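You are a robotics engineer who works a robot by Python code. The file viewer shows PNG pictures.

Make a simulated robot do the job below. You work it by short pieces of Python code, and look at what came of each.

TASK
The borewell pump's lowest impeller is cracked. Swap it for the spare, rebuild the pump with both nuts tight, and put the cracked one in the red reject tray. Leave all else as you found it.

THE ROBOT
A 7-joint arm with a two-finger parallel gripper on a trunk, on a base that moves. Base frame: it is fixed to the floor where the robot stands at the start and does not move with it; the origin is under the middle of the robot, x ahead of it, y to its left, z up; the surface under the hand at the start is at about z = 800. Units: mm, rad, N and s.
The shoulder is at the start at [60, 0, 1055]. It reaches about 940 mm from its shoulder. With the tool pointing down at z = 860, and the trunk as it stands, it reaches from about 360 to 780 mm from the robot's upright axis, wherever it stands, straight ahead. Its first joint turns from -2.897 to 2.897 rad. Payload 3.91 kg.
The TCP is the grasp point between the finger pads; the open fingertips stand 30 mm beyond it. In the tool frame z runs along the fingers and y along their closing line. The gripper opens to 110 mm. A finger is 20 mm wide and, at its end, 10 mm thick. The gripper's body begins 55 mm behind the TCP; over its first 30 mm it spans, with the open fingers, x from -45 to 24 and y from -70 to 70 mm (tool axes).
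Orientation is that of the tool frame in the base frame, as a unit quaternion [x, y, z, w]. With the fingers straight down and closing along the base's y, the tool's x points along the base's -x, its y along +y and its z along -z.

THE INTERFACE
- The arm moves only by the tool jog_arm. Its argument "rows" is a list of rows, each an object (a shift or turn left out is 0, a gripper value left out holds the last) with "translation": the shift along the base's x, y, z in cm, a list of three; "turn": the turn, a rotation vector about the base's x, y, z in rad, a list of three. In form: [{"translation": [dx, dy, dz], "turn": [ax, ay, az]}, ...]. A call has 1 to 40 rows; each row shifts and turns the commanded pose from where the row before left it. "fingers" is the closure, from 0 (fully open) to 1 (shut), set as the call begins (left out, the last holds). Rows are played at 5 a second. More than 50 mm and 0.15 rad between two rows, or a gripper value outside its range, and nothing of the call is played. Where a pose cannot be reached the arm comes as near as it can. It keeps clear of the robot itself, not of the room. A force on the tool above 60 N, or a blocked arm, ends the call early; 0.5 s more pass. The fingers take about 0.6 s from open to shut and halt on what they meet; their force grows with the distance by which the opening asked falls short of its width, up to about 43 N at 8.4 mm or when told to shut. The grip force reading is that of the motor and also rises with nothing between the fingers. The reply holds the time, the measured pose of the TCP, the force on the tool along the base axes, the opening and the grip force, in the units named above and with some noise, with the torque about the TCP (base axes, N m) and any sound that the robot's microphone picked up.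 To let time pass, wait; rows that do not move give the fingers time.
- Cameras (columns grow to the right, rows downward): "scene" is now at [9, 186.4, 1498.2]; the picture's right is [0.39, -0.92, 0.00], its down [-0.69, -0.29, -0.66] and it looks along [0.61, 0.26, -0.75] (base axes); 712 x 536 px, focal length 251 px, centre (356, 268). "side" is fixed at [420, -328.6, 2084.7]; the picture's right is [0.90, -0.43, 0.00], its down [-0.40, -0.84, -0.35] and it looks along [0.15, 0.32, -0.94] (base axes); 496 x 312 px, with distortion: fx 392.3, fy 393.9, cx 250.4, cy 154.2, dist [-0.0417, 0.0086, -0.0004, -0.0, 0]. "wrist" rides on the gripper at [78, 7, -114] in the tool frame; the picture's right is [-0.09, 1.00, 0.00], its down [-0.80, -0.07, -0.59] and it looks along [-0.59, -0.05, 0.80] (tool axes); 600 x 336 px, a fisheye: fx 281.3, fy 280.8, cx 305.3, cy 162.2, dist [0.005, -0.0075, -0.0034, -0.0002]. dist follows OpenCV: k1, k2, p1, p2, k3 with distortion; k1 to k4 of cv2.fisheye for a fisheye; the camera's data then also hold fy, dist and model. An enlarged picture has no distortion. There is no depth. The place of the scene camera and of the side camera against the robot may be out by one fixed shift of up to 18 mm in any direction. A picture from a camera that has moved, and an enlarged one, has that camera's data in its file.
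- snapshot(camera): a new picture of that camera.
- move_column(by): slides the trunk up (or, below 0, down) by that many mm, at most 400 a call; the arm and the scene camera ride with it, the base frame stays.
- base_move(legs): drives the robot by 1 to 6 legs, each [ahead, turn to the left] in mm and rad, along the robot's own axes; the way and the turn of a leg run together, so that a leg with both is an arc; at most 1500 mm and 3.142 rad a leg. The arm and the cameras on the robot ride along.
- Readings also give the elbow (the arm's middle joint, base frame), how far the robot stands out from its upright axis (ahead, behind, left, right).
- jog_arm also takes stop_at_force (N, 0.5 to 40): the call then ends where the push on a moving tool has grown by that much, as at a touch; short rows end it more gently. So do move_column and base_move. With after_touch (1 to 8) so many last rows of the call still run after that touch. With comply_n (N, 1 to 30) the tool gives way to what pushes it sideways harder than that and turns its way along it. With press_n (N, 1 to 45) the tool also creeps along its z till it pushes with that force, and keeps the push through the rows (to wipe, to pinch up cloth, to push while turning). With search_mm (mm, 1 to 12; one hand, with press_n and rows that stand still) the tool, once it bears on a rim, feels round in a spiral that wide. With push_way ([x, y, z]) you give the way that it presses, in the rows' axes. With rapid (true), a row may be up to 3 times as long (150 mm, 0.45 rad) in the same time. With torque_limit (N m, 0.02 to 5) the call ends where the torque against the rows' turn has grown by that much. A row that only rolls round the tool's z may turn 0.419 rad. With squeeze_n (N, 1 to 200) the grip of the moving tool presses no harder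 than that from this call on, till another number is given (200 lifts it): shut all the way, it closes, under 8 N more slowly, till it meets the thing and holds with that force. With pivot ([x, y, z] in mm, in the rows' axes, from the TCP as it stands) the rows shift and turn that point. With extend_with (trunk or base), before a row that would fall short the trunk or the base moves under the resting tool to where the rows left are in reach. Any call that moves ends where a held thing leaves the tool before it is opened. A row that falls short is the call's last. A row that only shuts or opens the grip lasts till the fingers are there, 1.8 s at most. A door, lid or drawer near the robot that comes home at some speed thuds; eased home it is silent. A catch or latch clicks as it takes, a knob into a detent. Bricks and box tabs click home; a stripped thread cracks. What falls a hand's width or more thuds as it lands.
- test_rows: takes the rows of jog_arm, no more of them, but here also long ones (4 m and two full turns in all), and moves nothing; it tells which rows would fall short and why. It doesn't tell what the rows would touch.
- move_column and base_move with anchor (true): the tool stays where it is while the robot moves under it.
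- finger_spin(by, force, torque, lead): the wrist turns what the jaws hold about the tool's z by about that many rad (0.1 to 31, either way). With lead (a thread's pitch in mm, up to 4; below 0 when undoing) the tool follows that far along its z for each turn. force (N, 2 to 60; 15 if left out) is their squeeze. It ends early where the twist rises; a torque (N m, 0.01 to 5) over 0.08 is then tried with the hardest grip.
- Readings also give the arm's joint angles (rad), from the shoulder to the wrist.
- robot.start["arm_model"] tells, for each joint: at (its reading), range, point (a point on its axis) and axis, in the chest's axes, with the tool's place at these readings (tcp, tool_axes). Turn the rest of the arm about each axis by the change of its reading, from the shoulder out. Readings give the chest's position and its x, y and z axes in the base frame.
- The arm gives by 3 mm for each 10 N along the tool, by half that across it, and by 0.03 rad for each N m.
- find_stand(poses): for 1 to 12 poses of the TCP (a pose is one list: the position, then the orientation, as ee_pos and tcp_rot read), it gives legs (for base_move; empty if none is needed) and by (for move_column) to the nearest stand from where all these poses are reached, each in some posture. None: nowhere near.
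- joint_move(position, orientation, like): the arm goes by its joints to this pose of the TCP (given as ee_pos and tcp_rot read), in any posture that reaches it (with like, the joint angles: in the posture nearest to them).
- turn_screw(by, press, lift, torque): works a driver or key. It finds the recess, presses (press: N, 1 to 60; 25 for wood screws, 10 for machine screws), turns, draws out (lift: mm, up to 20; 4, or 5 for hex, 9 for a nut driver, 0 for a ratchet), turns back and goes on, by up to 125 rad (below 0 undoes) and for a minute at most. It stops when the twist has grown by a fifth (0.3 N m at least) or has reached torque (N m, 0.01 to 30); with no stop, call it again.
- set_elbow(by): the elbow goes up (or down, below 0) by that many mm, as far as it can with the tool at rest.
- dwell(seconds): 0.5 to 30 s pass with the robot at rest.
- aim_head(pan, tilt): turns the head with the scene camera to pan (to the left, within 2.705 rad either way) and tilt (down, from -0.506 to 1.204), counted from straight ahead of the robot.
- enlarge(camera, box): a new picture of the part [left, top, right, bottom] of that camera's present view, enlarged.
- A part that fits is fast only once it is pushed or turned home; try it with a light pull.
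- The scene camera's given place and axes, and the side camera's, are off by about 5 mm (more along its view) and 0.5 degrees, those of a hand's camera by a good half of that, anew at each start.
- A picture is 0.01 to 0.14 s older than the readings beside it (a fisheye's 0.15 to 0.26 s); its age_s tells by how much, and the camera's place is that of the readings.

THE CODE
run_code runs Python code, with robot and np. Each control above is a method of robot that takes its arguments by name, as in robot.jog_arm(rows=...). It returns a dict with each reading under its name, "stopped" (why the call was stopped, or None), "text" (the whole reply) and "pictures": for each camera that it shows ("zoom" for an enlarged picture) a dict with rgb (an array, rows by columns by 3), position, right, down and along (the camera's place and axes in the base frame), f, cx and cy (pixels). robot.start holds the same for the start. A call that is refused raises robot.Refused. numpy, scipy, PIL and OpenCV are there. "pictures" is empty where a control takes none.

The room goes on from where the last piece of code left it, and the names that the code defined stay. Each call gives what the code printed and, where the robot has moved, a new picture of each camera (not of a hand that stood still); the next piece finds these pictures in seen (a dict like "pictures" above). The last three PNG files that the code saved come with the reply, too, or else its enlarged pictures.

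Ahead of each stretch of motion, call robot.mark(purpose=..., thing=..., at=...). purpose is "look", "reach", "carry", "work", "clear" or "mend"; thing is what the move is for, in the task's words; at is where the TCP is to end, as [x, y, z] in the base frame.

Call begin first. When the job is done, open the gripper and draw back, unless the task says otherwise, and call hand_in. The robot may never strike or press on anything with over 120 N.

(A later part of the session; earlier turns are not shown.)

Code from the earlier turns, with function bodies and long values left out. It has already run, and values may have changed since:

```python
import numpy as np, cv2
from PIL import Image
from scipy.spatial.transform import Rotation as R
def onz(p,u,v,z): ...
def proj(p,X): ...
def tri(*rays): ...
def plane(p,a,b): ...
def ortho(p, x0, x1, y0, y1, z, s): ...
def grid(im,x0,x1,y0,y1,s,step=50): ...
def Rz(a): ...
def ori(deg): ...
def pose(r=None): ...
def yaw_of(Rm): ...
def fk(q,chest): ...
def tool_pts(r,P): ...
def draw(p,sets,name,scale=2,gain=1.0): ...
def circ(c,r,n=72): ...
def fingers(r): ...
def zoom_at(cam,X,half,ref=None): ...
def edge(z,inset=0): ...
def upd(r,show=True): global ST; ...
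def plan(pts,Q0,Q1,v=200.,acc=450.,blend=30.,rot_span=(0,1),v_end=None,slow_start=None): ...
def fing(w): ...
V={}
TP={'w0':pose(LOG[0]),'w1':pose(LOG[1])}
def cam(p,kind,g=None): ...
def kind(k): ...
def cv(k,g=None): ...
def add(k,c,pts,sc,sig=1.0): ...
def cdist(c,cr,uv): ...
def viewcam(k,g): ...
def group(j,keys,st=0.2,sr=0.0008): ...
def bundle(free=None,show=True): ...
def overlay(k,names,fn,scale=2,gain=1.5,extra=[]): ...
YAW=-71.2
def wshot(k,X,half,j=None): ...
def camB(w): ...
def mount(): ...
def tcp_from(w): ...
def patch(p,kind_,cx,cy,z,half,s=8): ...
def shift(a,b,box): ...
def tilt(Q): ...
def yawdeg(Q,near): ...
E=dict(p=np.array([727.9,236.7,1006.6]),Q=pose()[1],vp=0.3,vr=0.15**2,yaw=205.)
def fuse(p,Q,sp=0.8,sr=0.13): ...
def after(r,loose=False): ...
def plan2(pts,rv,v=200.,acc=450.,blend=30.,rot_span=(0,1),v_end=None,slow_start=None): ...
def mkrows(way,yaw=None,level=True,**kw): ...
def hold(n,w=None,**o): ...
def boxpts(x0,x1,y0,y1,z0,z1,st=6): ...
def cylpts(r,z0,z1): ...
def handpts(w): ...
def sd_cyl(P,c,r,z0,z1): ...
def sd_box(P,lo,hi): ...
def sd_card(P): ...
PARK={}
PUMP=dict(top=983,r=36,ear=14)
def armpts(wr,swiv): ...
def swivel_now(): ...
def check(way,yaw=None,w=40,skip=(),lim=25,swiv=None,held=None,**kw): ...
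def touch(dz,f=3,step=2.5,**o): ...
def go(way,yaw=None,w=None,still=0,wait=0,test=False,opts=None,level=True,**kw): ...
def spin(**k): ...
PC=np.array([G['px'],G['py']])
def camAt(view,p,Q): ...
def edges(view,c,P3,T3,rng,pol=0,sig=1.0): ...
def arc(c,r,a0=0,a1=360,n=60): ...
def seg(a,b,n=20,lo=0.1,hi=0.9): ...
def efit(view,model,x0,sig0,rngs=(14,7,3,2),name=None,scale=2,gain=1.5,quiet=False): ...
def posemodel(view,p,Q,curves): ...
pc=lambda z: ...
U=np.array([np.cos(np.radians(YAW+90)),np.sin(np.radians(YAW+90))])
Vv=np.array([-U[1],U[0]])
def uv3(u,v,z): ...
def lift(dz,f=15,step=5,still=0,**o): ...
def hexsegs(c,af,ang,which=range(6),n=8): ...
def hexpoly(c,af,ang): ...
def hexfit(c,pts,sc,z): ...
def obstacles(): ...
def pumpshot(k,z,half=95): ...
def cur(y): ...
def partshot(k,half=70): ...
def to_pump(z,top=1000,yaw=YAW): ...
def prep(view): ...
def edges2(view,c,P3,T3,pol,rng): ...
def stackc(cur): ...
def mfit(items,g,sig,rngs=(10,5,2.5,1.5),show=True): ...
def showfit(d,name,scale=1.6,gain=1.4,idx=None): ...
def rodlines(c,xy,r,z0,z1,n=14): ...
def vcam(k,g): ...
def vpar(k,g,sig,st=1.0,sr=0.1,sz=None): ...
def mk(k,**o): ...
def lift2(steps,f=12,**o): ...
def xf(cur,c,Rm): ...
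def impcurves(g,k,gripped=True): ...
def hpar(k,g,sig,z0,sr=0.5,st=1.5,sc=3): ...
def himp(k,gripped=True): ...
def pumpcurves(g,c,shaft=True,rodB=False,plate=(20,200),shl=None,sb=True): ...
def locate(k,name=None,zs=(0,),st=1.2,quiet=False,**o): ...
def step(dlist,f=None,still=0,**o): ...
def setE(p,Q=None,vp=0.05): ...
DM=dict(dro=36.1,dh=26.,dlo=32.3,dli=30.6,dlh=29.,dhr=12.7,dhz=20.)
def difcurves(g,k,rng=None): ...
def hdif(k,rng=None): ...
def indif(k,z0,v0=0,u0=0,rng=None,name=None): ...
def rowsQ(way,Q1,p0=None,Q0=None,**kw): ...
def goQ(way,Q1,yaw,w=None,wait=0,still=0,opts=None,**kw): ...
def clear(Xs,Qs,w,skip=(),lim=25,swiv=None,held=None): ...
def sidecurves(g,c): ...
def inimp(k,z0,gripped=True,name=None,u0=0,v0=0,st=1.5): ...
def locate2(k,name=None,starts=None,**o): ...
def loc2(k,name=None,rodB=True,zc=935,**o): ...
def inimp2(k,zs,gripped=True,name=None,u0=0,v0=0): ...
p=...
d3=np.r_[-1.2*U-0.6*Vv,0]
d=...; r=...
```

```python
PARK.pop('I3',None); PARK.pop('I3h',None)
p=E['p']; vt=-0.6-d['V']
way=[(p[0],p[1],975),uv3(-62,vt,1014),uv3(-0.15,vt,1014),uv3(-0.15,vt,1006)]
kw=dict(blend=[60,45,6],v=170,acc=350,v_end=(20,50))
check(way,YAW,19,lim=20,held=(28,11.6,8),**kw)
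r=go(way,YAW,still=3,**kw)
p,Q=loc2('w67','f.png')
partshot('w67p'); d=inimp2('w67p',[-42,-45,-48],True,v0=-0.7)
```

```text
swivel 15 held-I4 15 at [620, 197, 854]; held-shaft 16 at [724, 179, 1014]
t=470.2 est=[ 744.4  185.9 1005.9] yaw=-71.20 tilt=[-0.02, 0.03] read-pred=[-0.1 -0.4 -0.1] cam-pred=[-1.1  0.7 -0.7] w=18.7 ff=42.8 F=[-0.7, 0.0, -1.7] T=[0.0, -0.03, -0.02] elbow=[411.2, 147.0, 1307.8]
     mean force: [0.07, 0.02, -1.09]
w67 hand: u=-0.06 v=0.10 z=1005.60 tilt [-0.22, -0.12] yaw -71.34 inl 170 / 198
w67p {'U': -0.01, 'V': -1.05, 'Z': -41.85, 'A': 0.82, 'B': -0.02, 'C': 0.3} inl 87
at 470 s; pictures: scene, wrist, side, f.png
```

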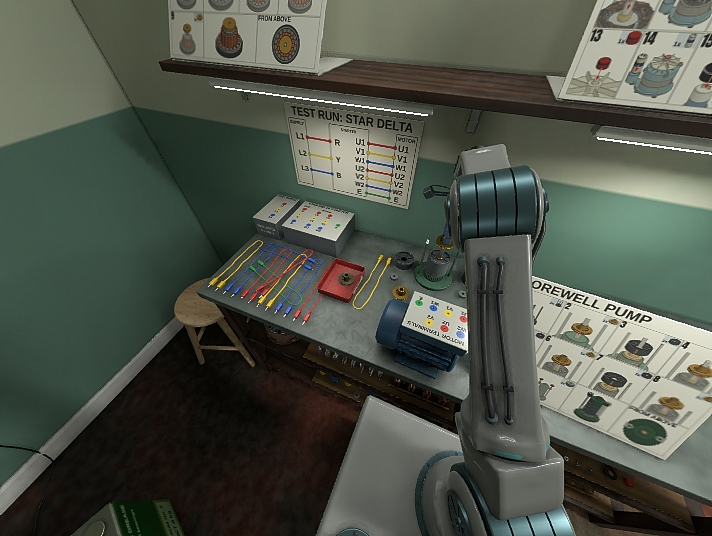

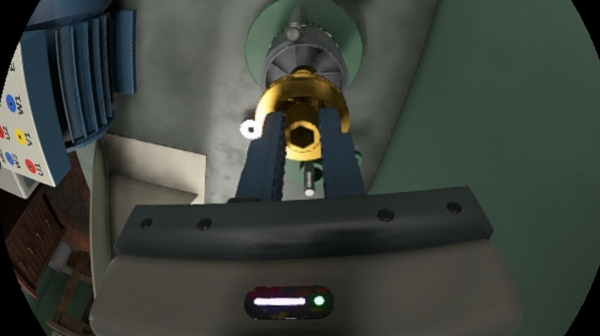

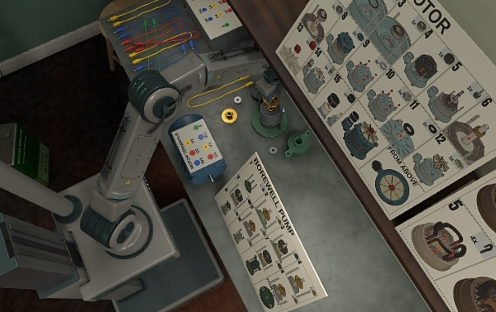

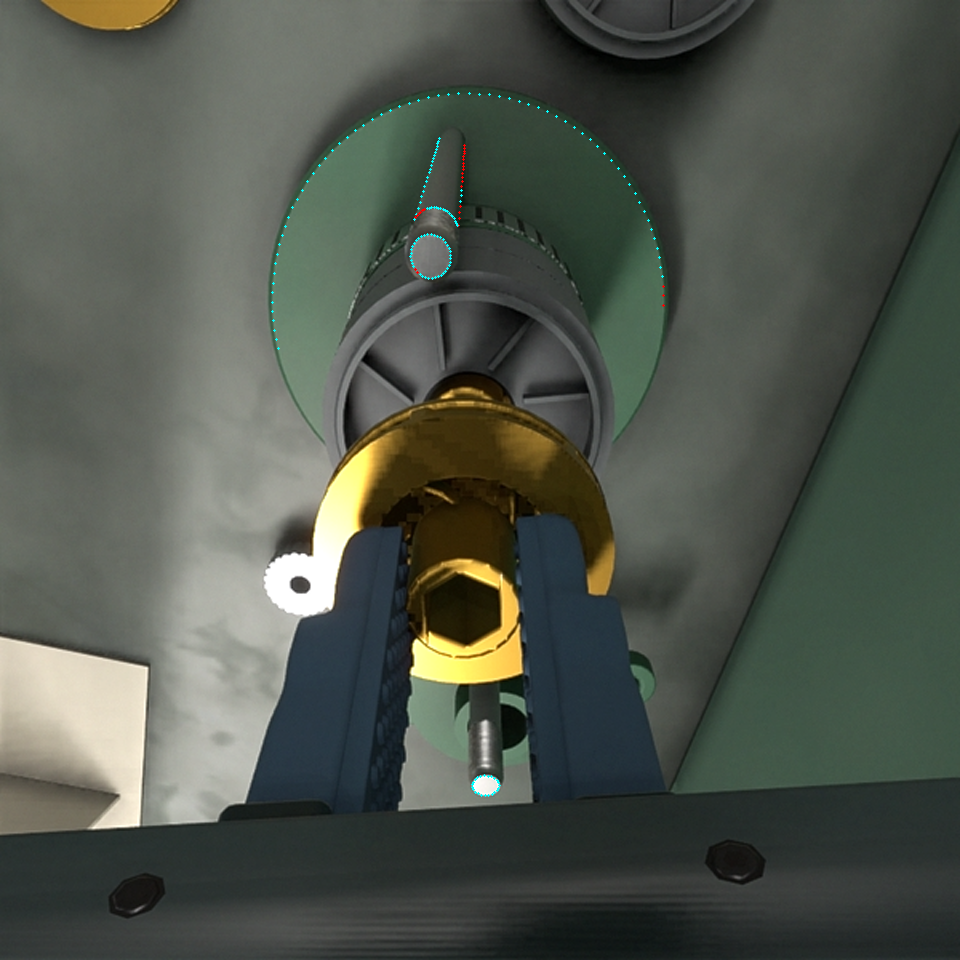

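```python
setE(p,vp=0.05)
r=step([(0.1,0,-3),(0,0,-2.5),(0,0,-2),(0,0,-2),(0,0,-2.5),(0,0,-3.5)]+[(0,0,-4.5)]*8+[(0,0,-3.5),(0,0,-2.5),(0,0,-1.8),(0,0,-1.2),(0,0,-1.0)],f=5,still=2)
pumpshot('w68',910); p,Q=locate2('w68',shaft=False,sb=False)
partshot('w68p'); d=inimp2('w68p',[-40,-42,-44],True,'f.png',v0=-0.7); print('bottom',p[2]+d['Z'])
```

```text
t=474.6 est=[744.8 185.9 944.1] yaw=-71.20 tilt=[-0.02, 0.04] read-pred=[ 0.7 -0.6  0.6] cam-pred=[ 0.3  0.5 -0.8] w=18.7 ff=43.0 F=[-1.1, 0.1, 1.5] T=[0.01, 0.02, 0.02] elbow=[422.9, 157.0, 1288.1]
     mean force: [-0.29, -0.41, -0.13]
w68 hand: u=0.20 v=-0.08 z=944.02 tilt [-0.09, -0.11] yaw -71.34 inl 157 / 174
w68p {'U': -0.04, 'V': -0.6, 'Z': -41.47, 'A': -0.0, 'B': 0.11, 'C': -1.15} inl 74
bottom 902.5510713012839
at 475 s; pictures: scene, wrist, side, f.png
```

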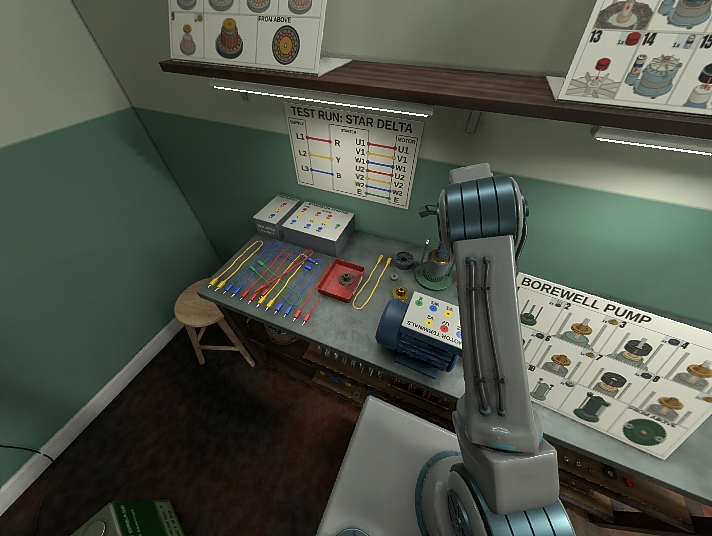

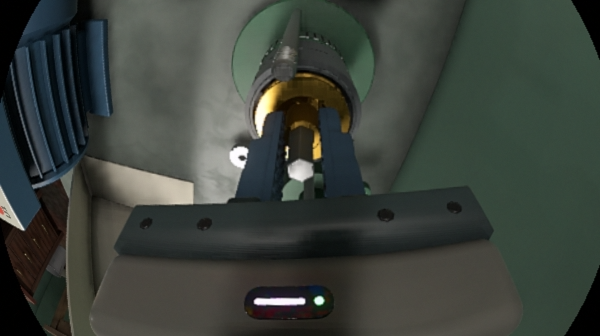

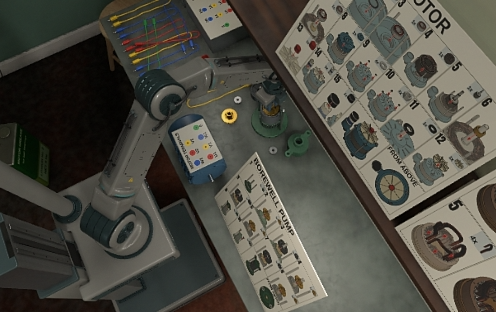

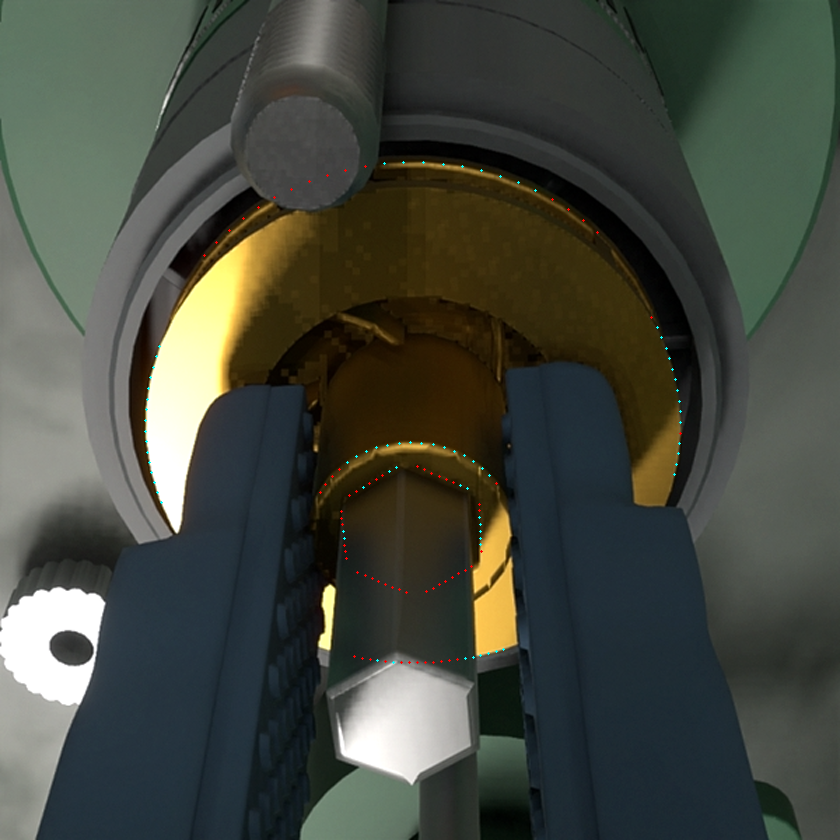

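```python
setE(p,vp=0.05); PUMP['top']=911
D3=np.array([764.7,303.4]); print((D3-PC)@U,(D3-PC)@Vv)
Ek=E['p'].copy(); E['p']=uv3(0,0,985)
way=[uv3(5,75,1000),(D3[0],D3[1],960),(D3[0],D3[1],866)]
kw=dict(blend=[40,45],v=200)
check(way,YAW,80,lim=30,**kw); E['p']=Ek
```

```text
56.83222523400558 104.83837394596928
swivel 22 finger-D3 6 at [765, 303, 866]; finger-rodA 24 at [740, 274, 985]; body-rodA 24 at [765, 303, 866]
at 475 s; pictures: none, as the robot has not moved
```

```python
robot.mark(purpose='clear',thing='third impeller',at=[float(a) for a in uv3(0,0,985)])
r=go([uv3(0,0,985)],YAW,w=80,wait=3,v=120,slow_start=(8,60))
if not r['stopped']:
    robot.mark(purpose='reach',thing='top diffuser',at=[D3[0],D3[1],839])
    r=go(way,YAW,still=2,**kw)
    partshot('w69',80); d=indif('w69',-67,0,0,name='f.png'); print(d)
```

```text
t=476.8 est=[744.7 186.  985.2] yaw=-71.21 tilt=[-0.02, 0.02] read-pred=[0.5 0.2 1. ] cam-pred=[-0.4  1.5  0.4] w=80.1 ff=0.0 F=[0.5, -0.2, 0.7] T=[0.03, -0.01, 0.01] elbow=[415.5, 153.2, 1303.3]
t=479.2 est=[764.8 303.4 866.1] yaw=-71.20 tilt=[-0.01, 0.03] read-pred=[ 1.4 -0.7  0.7] cam-pred=[-0.7  0.5 -0.3] w=80.1 ff=0.0 F=[-0.4, 0.3, 0.3] T=[0.0, -0.01, -0.03] elbow=[450.1, 206.7, 1200.7]
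     mean force: [-0.17, 0.0, 0.09]
w69U=0.01±0.04 w69V=-0.15±0.04 w69Z=-66.17±0.06 w69A=0.22±0.05 w69B=0.04±0.09 inl ['288/310']
{'U': np.float64(0.010161071171506705), 'V': np.float64(-0.15267698573079727), 'Z': np.float64(-66.16577490346873), 'A': np.float64(0.2249814007734714), 'B': np.float64(0.03627741933892012)}
at 479 s; pictures: scene, wrist, side, f.png
```

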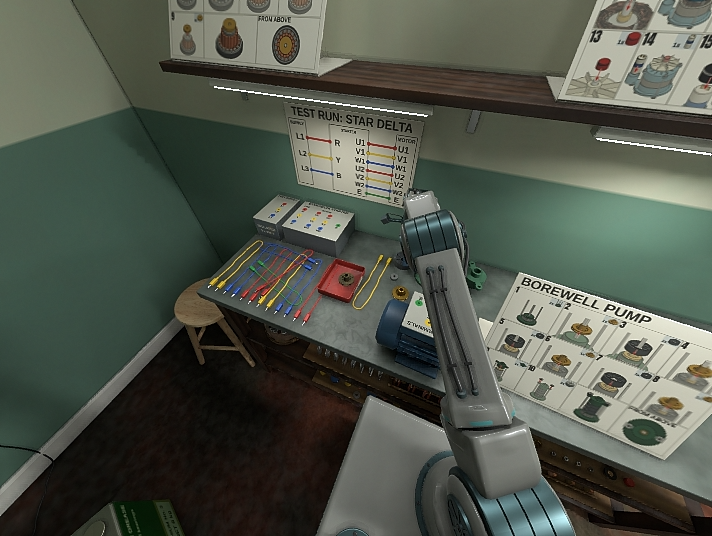

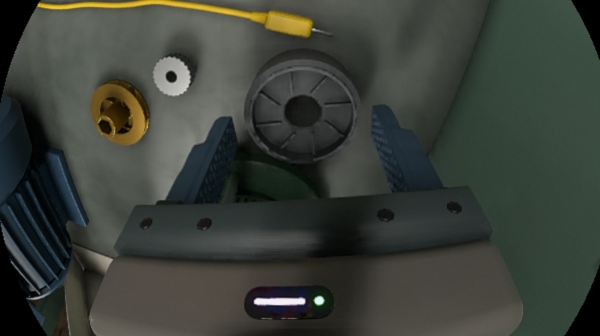

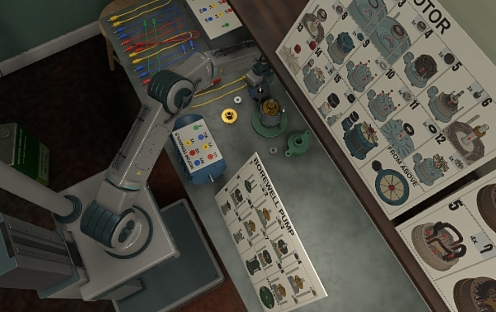

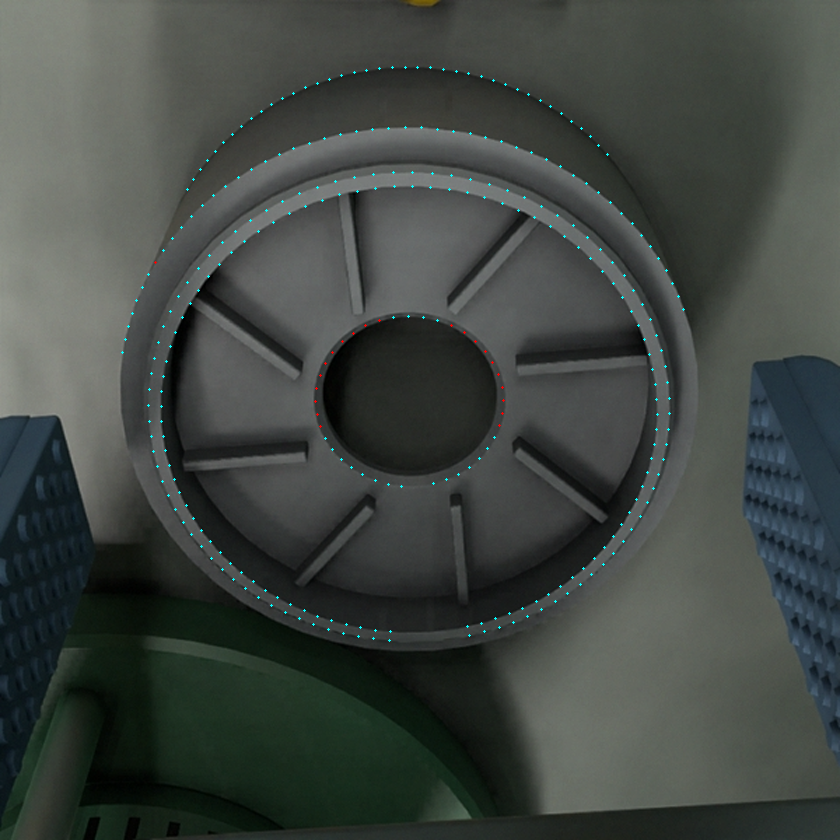

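```python
r=go([E['p']+[0,0,-26.5]],YAW,v=80)
if not r['stopped']:
    r=hold(2,w=0,squeeze_n=22)
    partshot('w70',75); d=indif('w70',-39.7,0,0); print(d)
    PARK.pop('D3',None); p=E['p']; vt=-0.2-d['V']
    way=[(p[0],p[1],1020),uv3(15,35,1028),uv3(-0.1,vt,1026),uv3(-0.1,vt,984)]
    kw=dict(blend=[40,20,10],v=170,acc=380,slow_start=(10,30),v_end=(45,70))
    check(way,YAW,72,lim=45,held=(36,-d['Z']-30,29),**kw)
```

```text
t=480.4 est=[764.6 302.9 839.5] yaw=-71.21 tilt=[-0.0, 0.03] read-pred=[-1.  -2.7  0.4] cam-pred=[-0.3 -0.7 -0.6] w=80.1 ff=0.0 F=[-0.1, -1.7, 0.7] T=[0.02, 0.02, -0.01] elbow=[457.2, 206.7, 1184.9]
t=481.4 est=[764.8 303.  839.5] yaw=-71.22 tilt=[0.01, 0.0] read-pred=[ 0.6 -0.1  0.7] cam-pred=[ 0.7  1.  -1.4] w=72.1 ff=20.4 F=[-1.5, -0.1, 0.6] T=[0.01, 0.06, -0.04] elbow=[455.4, 208.4, 1189.0]
     mean force: [-0.01, -0.05, 0.42]
w70U=0.06±0.03 w70V=0.74±0.03 w70Z=-40.78±0.04 w70A=0.22±0.04 w70B=0.05±0.07 inl ['283/310']
{'U': np.float64(0.058017820354198224), 'V': np.float64(0.74224484857475), 'Z': np.float64(-40.77838512518532), 'A': np.float64(0.220364158524135), 'B': np.float64(0.04706898672161818)}
swivel 20 held-rodA 9 at [753, 247, 1026]; held-rodB 12 at [745, 185, 984]; held-cable 13 at [765, 303, 844]; held-plate 17 at [765, 303, 839]; finger-rodA 19 at [753, 247, 1026]; body-rodA 24 at [765, 303, 839]; arm-lampL 25 at [759, 276, 1021]; held-shaft 28 at [745, 185, 984]; finger-shaft 29 at [745, 185, 984]; finger-plate 29 at [765, 303, 839]; finger-nutA 30 at [765, 303, 839]; held-stack 32 at [745, 185, 984]; arm-shelf 32 at [746, 194, 1026]; body-stack 33 at [765, 303, 839]; body-lampL 35 at [753, 247, 1026]; finger-cable 38 at [765, 303, 839]; held-nutA 40 at [765, 303, 850]; finger-stack 43 at [745, 185, 984]
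at 481 s; pictures: scene, wrist, side, 573_zoom.png
```

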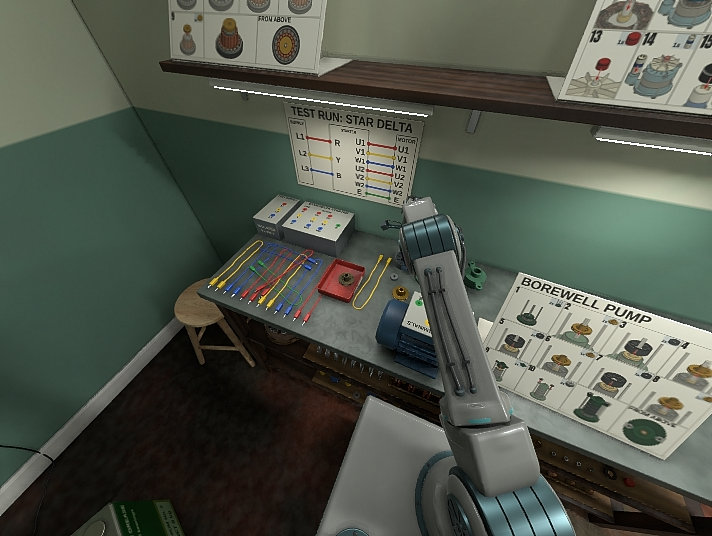

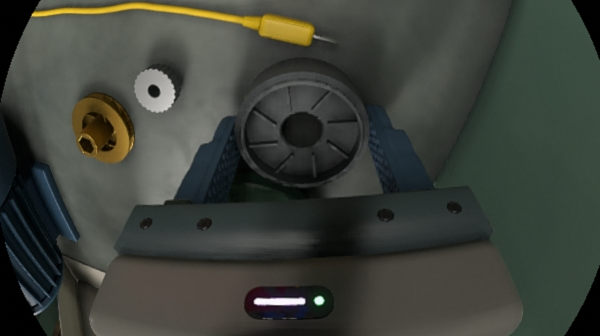

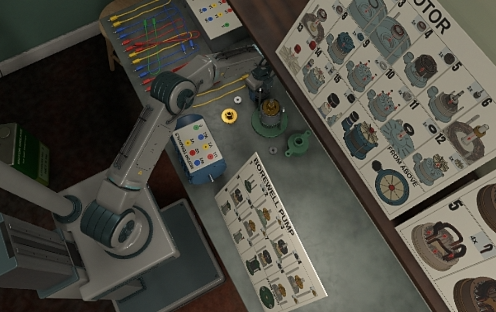

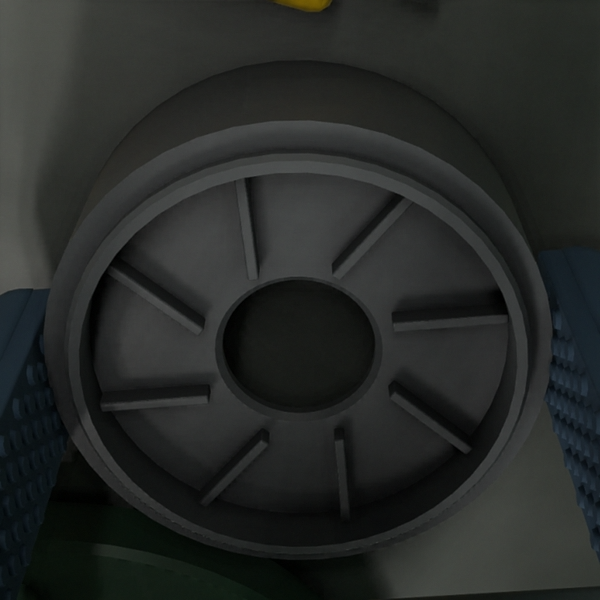

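```python
way=[(p[0],p[1],1028),uv3(15,35,1029),uv3(-0.1,vt,1027),uv3(-0.1,vt,985)]
kw=dict(blend=[30,20,10],v=170,acc=380,slow_start=(10,25),v_end=(45,70))
check(way,YAW,72,lim=26,held=(36,-d['Z']-30,29),**kw)
robot.mark(purpose='carry',thing='top diffuser',at=[float(a) for a in uv3(-0.1,vt,943.3)])
r=go(way,YAW,still=3,**kw)
p,Q=loc2('w71',None,rodB=False)
partshot('w71p',75); d=indif('w71p',-40.8,0.7,0,name='f2.png'); print(d)
```

```text
swivel 20 held-rodA 10 at [746, 197, 1028]; held-rodB 12 at [745, 185, 985]; held-cable 13 at [765, 303, 844]; held-plate 17 at [765, 303, 839]; arm-lampL 19 at [761, 285, 1027]; finger-rodA 21 at [755, 256, 1029]; body-rodA 24 at [765, 303, 839]
t=484.1 est=[ 755.1  258.  1028.5] yaw=-71.36 tilt=[0.18, -0.13] read-pred=[ 9.6 73.  43.6] cam-pred=[10.8 73.4 43.5] w=52.5 ff=0.0 F=[-0.3, 0.0, 0.2] T=[-0.02, 0.02, 0.01] elbow=[417.1, 169.6, 1288.1]
     heard: thud | stopped in row 12: the held thing left the tool; the commanded pose is now the measured one
w71 hand: u=31.86 v=63.12 z=1028.12 tilt [0.17, -0.35] yaw -71.31 inl 124 / 174
w71pU=0.10±0.18 w71pV=-0.16±0.17 w71pZ=-41.65±0.27 w71pA=-0.75±0.18 w71pB=0.81±0.35 inl ['39/310']
{'U': np.float64(0.10068856721563675), 'V': np.float64(-0.1579127730945887), 'Z': np.float64(-41.646588829683346), 'A': np.float64(-0.7549549484922551), 'B': np.float64(0.8126693072693232)}
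at 486 s; pictures: scene, wrist, side, f2.png
```

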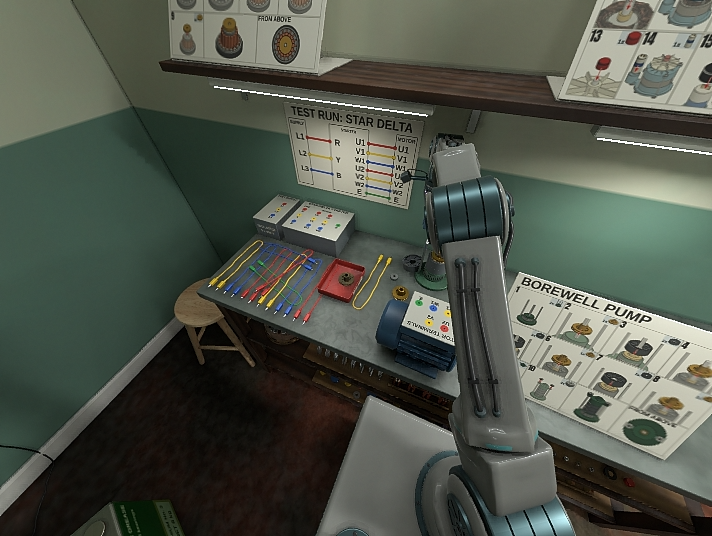

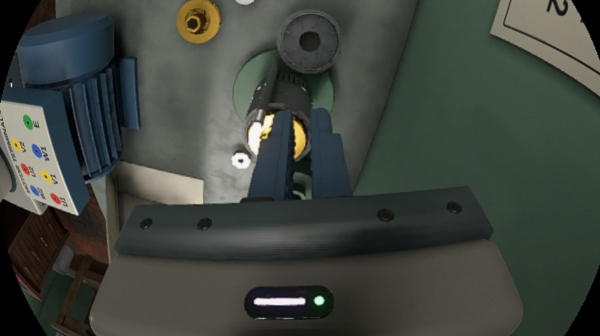

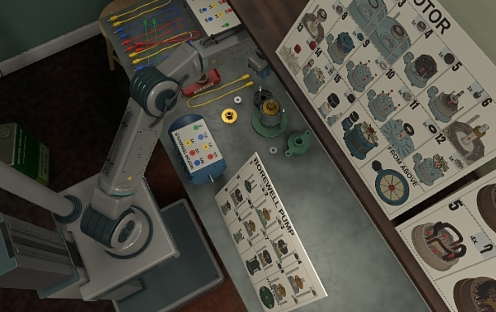

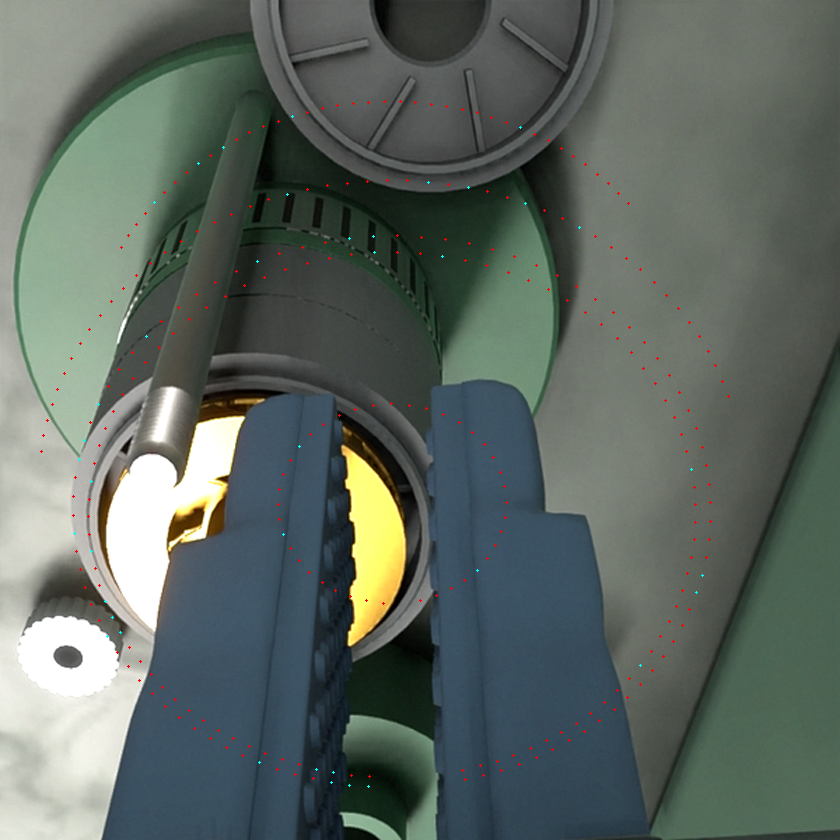

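```python
setE(p,vp=0.05)
print(r['text'])
X=np.array([763,275,825.])
wshot('w72',X,55); TP['w72']=(E['p'].copy(),E['Q'])
Image.fromarray(np.clip(np.asarray(V['w72']['rgb'])*1.4,0,255).astype(np.uint8)).resize((900,900),Image.BICUBIC).save('a.png')
V['c72']=zoom_at('scene',[745,250,850],60); V['s72']=zoom_at('side',[745,250,850],45)
Image.fromarray(np.clip(np.asarray(V['c72']['rgb'])*1.4,0,255).astype(np.uint8)).save('b.png')
Image.fromarray(np.clip(np.asarray(V['s72']['rgb'])*1.4,0,255).astype(np.uint8)).resize((992,624),Image.BICUBIC).save('c.png')
```

```text
t: 484.1
ee_pos: [754.5, 257.9, 1028.6]
tcp_rot: [0.583, 0.812, 0.002, 0.0]
ft_force: [-0.3, 0.0, 0.2]
ft_torque: [-0.02, 0.02, 0.01]
gripper_width: 52.5
finger_force: 0.0
joint angles: [-0.588, 0.831, -0.483, 1.066, 0.365, 1.319, 1.449]
elbow: [417.1, 169.6, 1288.1]
joints allow a turn about the tool's z of: [1.745, -4.887]
trunk travel left (down, up): [-500.0, 110.0]
robot x, y, heading: [100.8, 1.5, 0.05]
stands out: [725.0, 253.0, 324.0, 258.0]
chest position: [102.6, 3.5, 1055.4]
chest axes: [[0.9988, 0.0492, -0.0003], [-0.0492, 0.9988, -0.0012], [0.0002, 0.0013, 1.0]]
head pan, tilt: [0.401, 0.843]
heard: thud
stopped in row 12: the held thing left the tool; the commanded pose is now the measured one
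at 486 s; pictures: a.png, b.png, c.png
```

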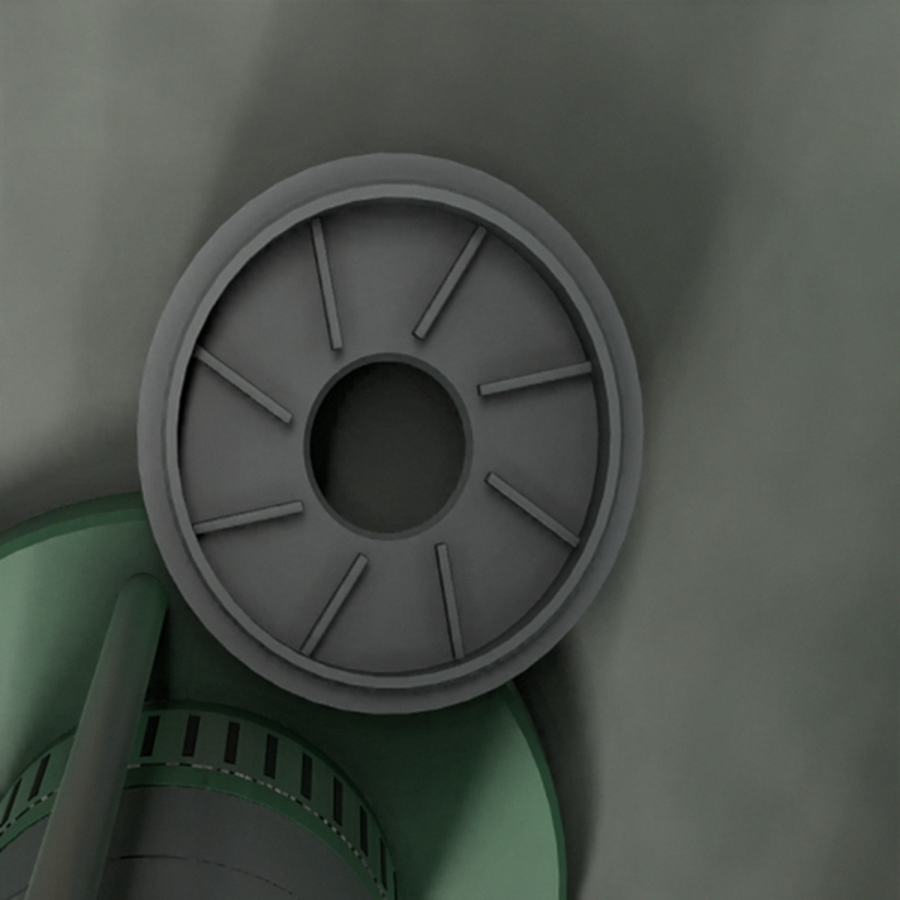

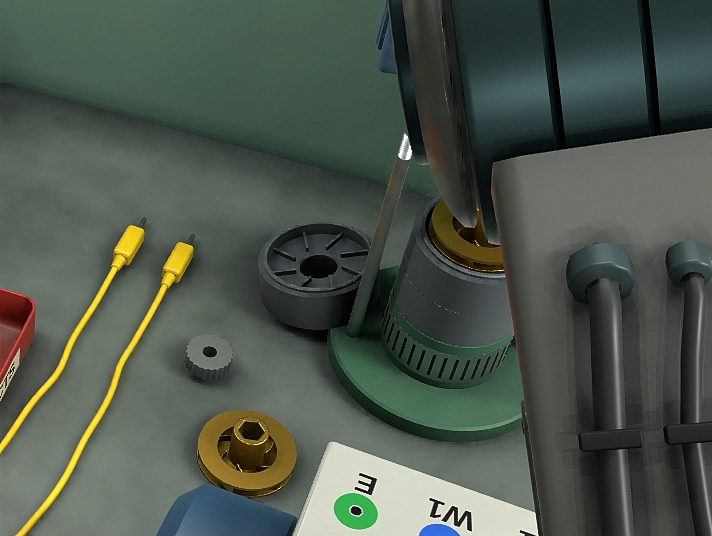

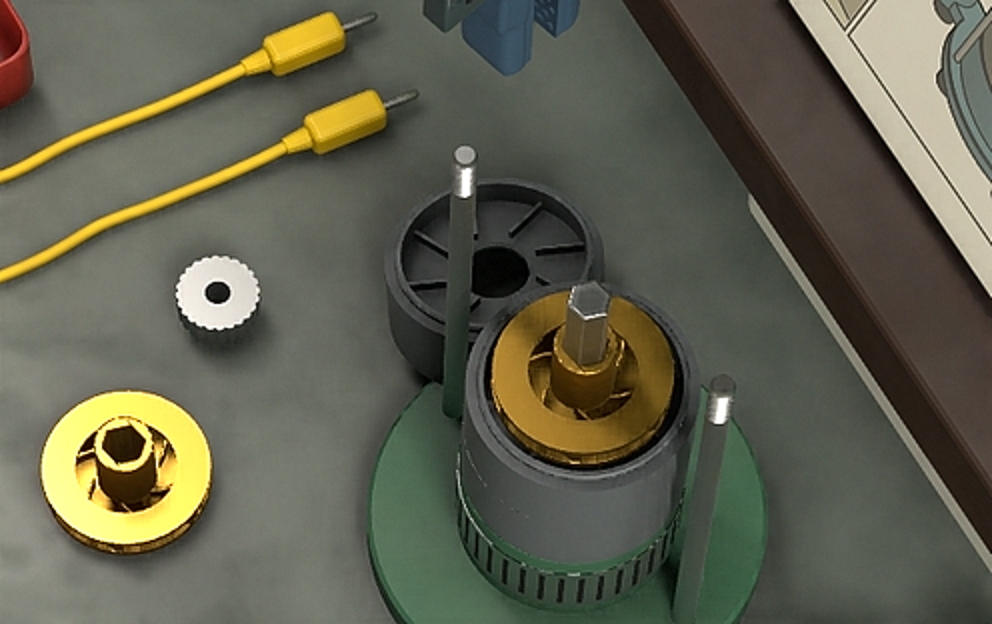

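```python
pH,QH=locate2('w71',shaft=False,sb=False,plate=(20,75)) 
def dcur(g,wall=False):
    z=lambda h:(0,0,h)
    cur=[arc(z(DM['dh']),DM['dro'],0,355,72),arc(z(DM['dlh']),DM['dli'],0,355,72),arc(z(DM['dlh']),DM['dlo'],0,355,72),arc(z(DM['dhz']),DM['dhr'],0,350,36)]
    Rm=R.from_rotvec(np.radians([g['rx'],g['ry'],0]))
    return xf(cur,np.array([g['x'],g['y'],g['z']]),Rm)
cw=camAt(V['w72'],p,Q)
best=None
# first guess from the hole's centre
for z0 in (806,):
  for rx in (-12,-18):
    for ry in (0,5):
      for x0,y0 in ((760,268),(762,272),(764,270),(760,274),(758,270)):
        g=dict(x=x0,y=y0,z=z0,rx=rx,ry=ry); sig=dict(x=8,y=8,z=4,rx=6,ry=6)
        d=mfit([(V['w72'],lambda g:(cw,dcur(g)))],g,sig,rngs=(30,20,10,5,2.5,1.5),show=False); n=int(d['_pts'][0][2].sum())
        if best is None or n>best[0]: best=(n,d)
n,d=best; print(n,{k:round(d[k],2) for k in ('x','y','z','rx','ry')}); showfit(d,'f.png',1.5,1.5)
```

```text
w71 hand: u=32.00 v=63.40 z=1028.70 tilt [0.16, -0.32] yaw -71.35 inl 109 / 174
217 {'x': np.float64(758.3), 'y': np.float64(265.33), 'z': np.float64(808.73), 'rx': np.float64(-13.13), 'ry': np.float64(2.34)}
at 486 s; pictures: f.png
```

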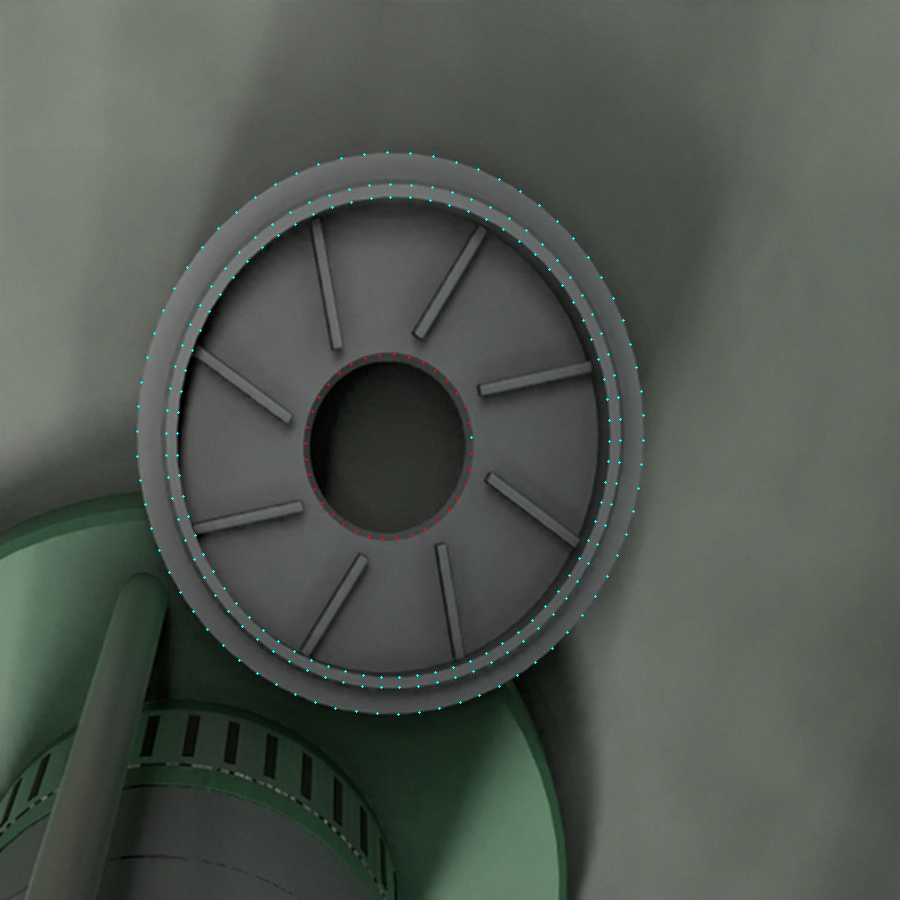

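```python
DB=np.array([d['x'],d['y'],d['z']]); RT=R.from_rotvec(np.radians([d['rx'],d['ry'],0])); nD=RT.apply([0,0,1.]); print(DB,nD)
PUMP['top']=911; PARK['hub3']=(tuple(PC),10,126)
for yw in (-71.2,-80,-85,-90,-100):
    Qg=RT*ori(yw); Xs=[DB+nD*h for h in np.arange(37,130,4)]
    print(yw,end=' '); clear(Xs,[Qg]*len(Xs),82,lim=22,swiv=np.radians(20))
Qg=RT*ori(-85)
way=[DB+nD*175+[0,2,0],DB+nD*120,DB+nD*68]
rows,Xs,Qs=rowsQ(way,Qg,blend=[25,20],rot_span=(0,0.6),v=130)
print(np.round(way,1)); clear(Xs,Qs,82,lim=35,swiv=np.radians(20)); print(robot.test_rows(rows=rows)['text'])
```

```text
[758.3 265.3 808.7] [0.  0.2 1. ]
-71.2 swivel 20 finger-rodA 7 at [760, 274, 845]; finger-plate 8 at [760, 274, 845]; body-rodA 10 at [760, 274, 845]; body-stack 18 at [760, 274, 845]
-80 swivel 20 finger-plate 9 at [760, 274, 845]; finger-rodA 13 at [760, 274, 845]; body-rodA 17 at [760, 274, 845]; body-stack 18 at [760, 274, 845]
-85 swivel 20 finger-plate 10 at [760, 274, 845]; body-rodA 14 at [760, 274, 845]; finger-rodA 17 at [760, 274, 845]; body-stack 20 at [760, 274, 845]
-90 swivel 20 body-rodA 11 at [760, 274, 845]; finger-plate 12 at [760, 274, 845]; finger-rodA 20 at [760, 274, 845]; body-stack 21 at [760, 274, 845]
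-100 swivel 20 body-rodA 9 at [760, 274, 845]; finger-plate 18 at [760, 274, 845]
[[765.4 307.1 979. ]
 [763.1 292.6 925.5]
 [761.  280.8 874.9]]
swivel 20 finger-rodA 16 at [756, 262, 1023]; body-rodA 18 at [761, 281, 875]; arm-lampL 30 at [759, 277, 1008]; body-lampL 32 at [755, 256, 1028]
every row is in reach
at 486 s; pictures: scene, wrist, side
```

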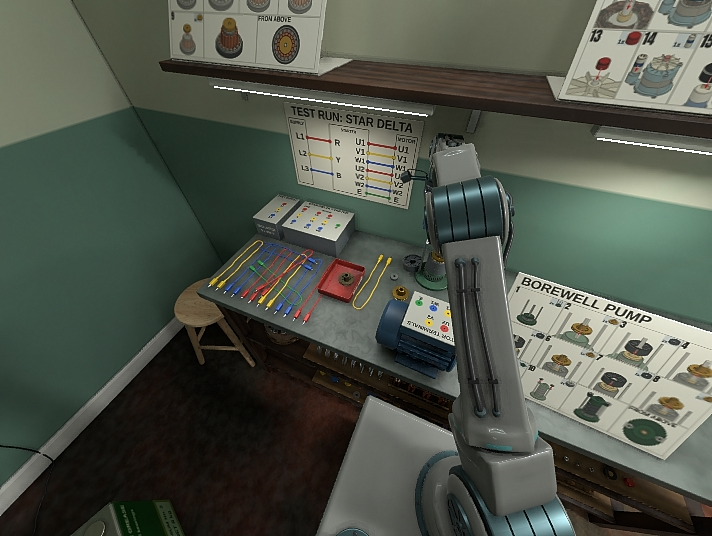

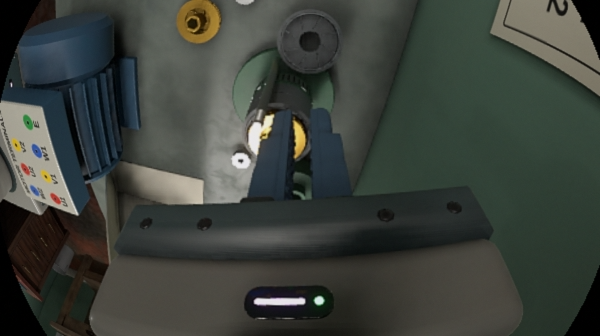

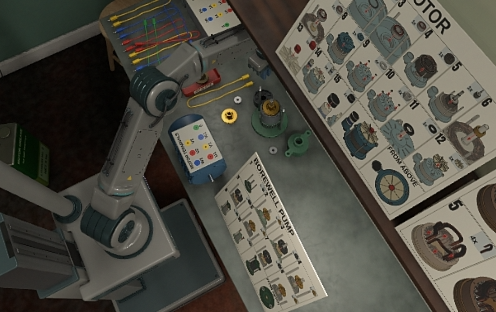

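```python
robot.mark(purpose='mend',thing='top diffuser (fallen against the foot plate)',at=[float(a) for a in DB+nD*37])
way=[DB+nD*180+[0,2,0],DB+nD*120,DB+nD*66]
r=goQ(way,Qg,-85,w=82,still=2,opts=dict(squeeze_n=200),blend=[25,20],rot_span=(0.1,0.7),v=130,v_end=(30,70))
partshot('w73',80); d=indif('w73',-66,0,0,name='f.png'); print(d)
```

```text
t=488.6 est=[760.7 280.7 873.1] yaw=-84.48 tilt=[-13.01, 2.24] read-pred=[-0.7  1.4  1.8] cam-pred=[-1.3  2.  -0.4] w=81.5 ff=0.0 F=[-0.6, 0.0, -0.8] T=[0.01, 0.02, 0.0] elbow=[448.5, 226.3, 1178.4]
     mean force: [0.19, 0.13, -0.3]
w73U=0.18±0.04 w73V=-0.67±0.04 w73Z=-67.96±0.06 w73A=-0.14±0.06 w73B=0.19±0.10 inl ['267/310']
{'U': np.float64(0.17970278897976483), 'V': np.float64(-0.6720494122560748), 'Z': np.float64(-67.95563504164181), 'A': np.float64(-0.13606752262001579), 'B': np.float64(0.19063654818235337)}
at 489 s; pictures: scene, wrist, side, f.png
```

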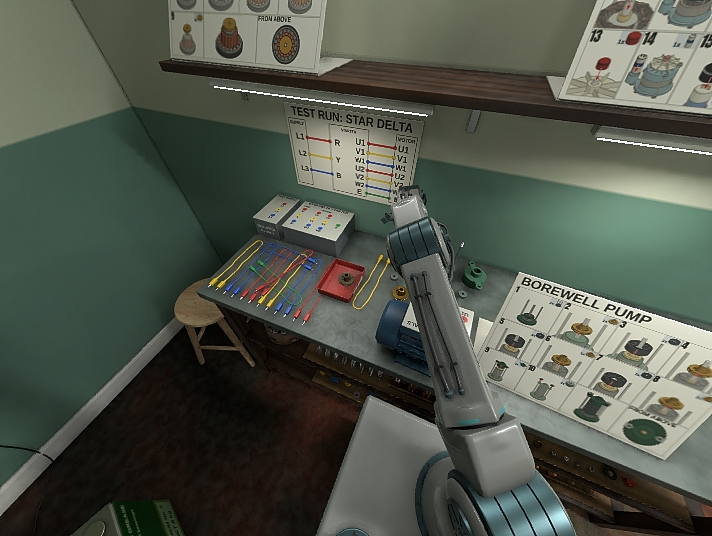

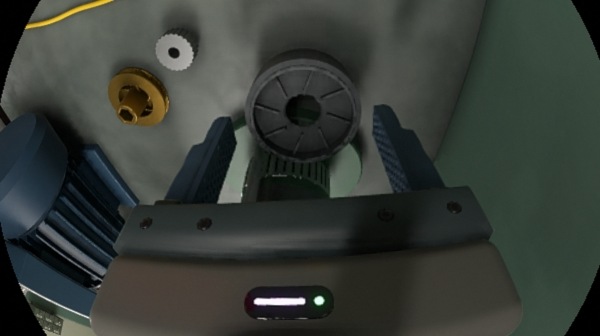

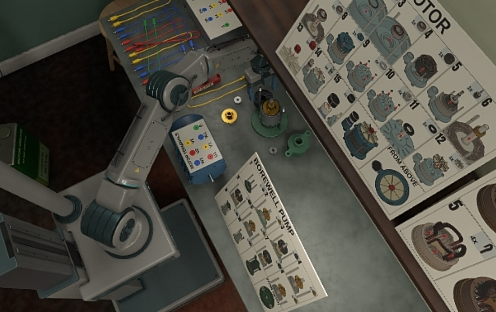

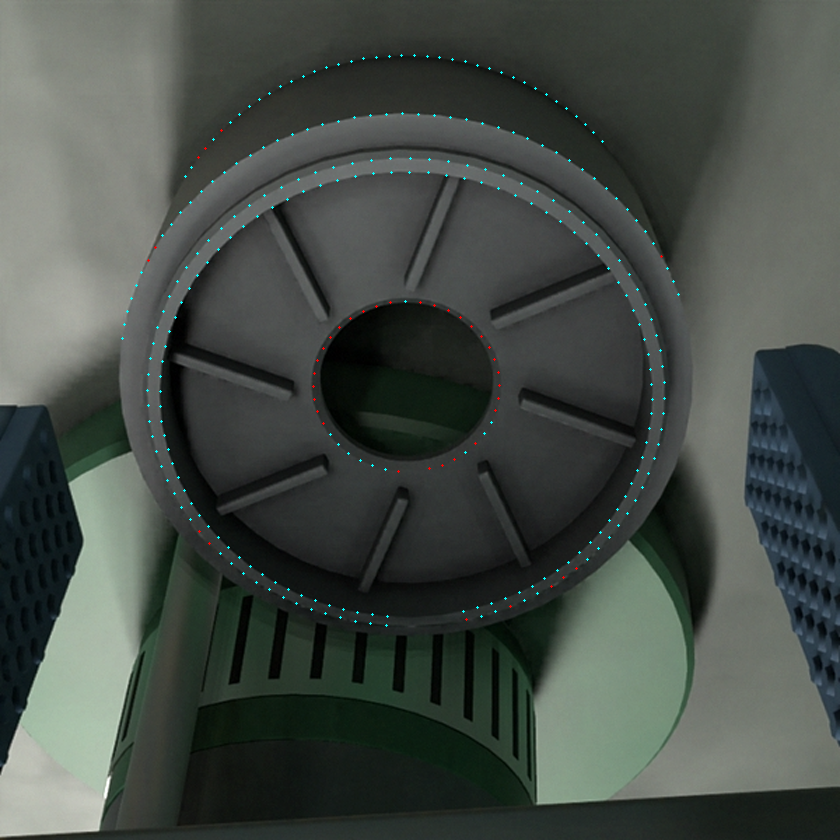

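```python
Qh=E['Q']; dv=Qh.apply([-0.5,0.1,30.3])
rows=[{'translation':[float(a) for a in dv*f/10]} for f in np.array([4,5,5,5,5,4,2.3])/30.3]
r=robot.jog_arm(rows=rows,stop_at_force=4); E['p']=E['p']+dv; after(r)
if not r['stopped']:
    r=hold(3,w=0,squeeze_n=200)
    partshot('w74',78); d=indif('w74',-37.6,0,0); print(d)
    dv=nD*14+np.array([0.5,1.0,0])
    rows=[{'translation':[float(a) for a in dv*f/10]} for f in np.array([2,3,4,5])/14]
    r=robot.jog_arm(rows=rows,stop_at_force=8); E['p']=E['p']+dv; after(r)
    partshot('w75',78); d=indif('w75',-37.6,0,0,name='f.png'); print(d)
```

```text
t=490.4 est=[759.7 273.3 843.9] yaw=-84.42 tilt=[-13.0, 2.21] read-pred=[ 0.7 -0.8  1.5] cam-pred=[-0.6  1.   0.2] w=81.5 ff=0.1 F=[0.4, -0.1, -0.3] T=[-0.01, 0.03, 0.01] elbow=[451.7, 224.9, 1166.7]
t=491.4 est=[759.8 273.3 844. ] yaw=-84.40 tilt=[-12.99, 2.23] read-pred=[ 1.1 -0.8  1.3] cam-pred=[-0.2  0.9 -0.1] w=72.0 ff=42.8 F=[-0.6, 0.4, -0.4] T=[0.01, 0.01, -0.03] elbow=[450.6, 226.6, 1168.6]
     mean force: [-0.12, 0.04, 0.45]
w74U=-0.04±0.04 w74V=-0.09±0.04 w74Z=-38.19±0.05 w74A=-0.17±0.05 w74B=0.25±0.08 inl ['260/310']
{'U': np.float64(-0.04207083638072627), 'V': np.float64(-0.09381122793147587), 'Z': np.float64(-38.19482878009377), 'A': np.float64(-0.17169419772252842), 'B': np.float64(0.2543108907047056)}
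t=492.8 est=[760.8 277.4 857.6] yaw=-84.39 tilt=[-13.0, 2.23] read-pred=[-0.2 -1.5  0.3] cam-pred=[-0.2  0.2  0.2] w=72.0 ff=43.5 F=[0.4, -0.8, -0.7] T=[0.01, 0.04, 0.0] elbow=[449.5, 226.0, 1174.1]
w75U=-0.04±0.03 w75V=-0.13±0.04 w75Z=-38.18±0.05 w75A=-0.22±0.06 w75B=0.27±0.07 inl ['266/310']
{'U': np.float64(-0.0356995236241185), 'V': np.float64(-0.13478928785450553), 'Z': np.float64(-38.178634444051774), 'A': np.float64(-0.224080990735236), 'B': np.float64(0.2667977855239531)}
at 493 s; pictures: scene, wrist, side, f.png
```

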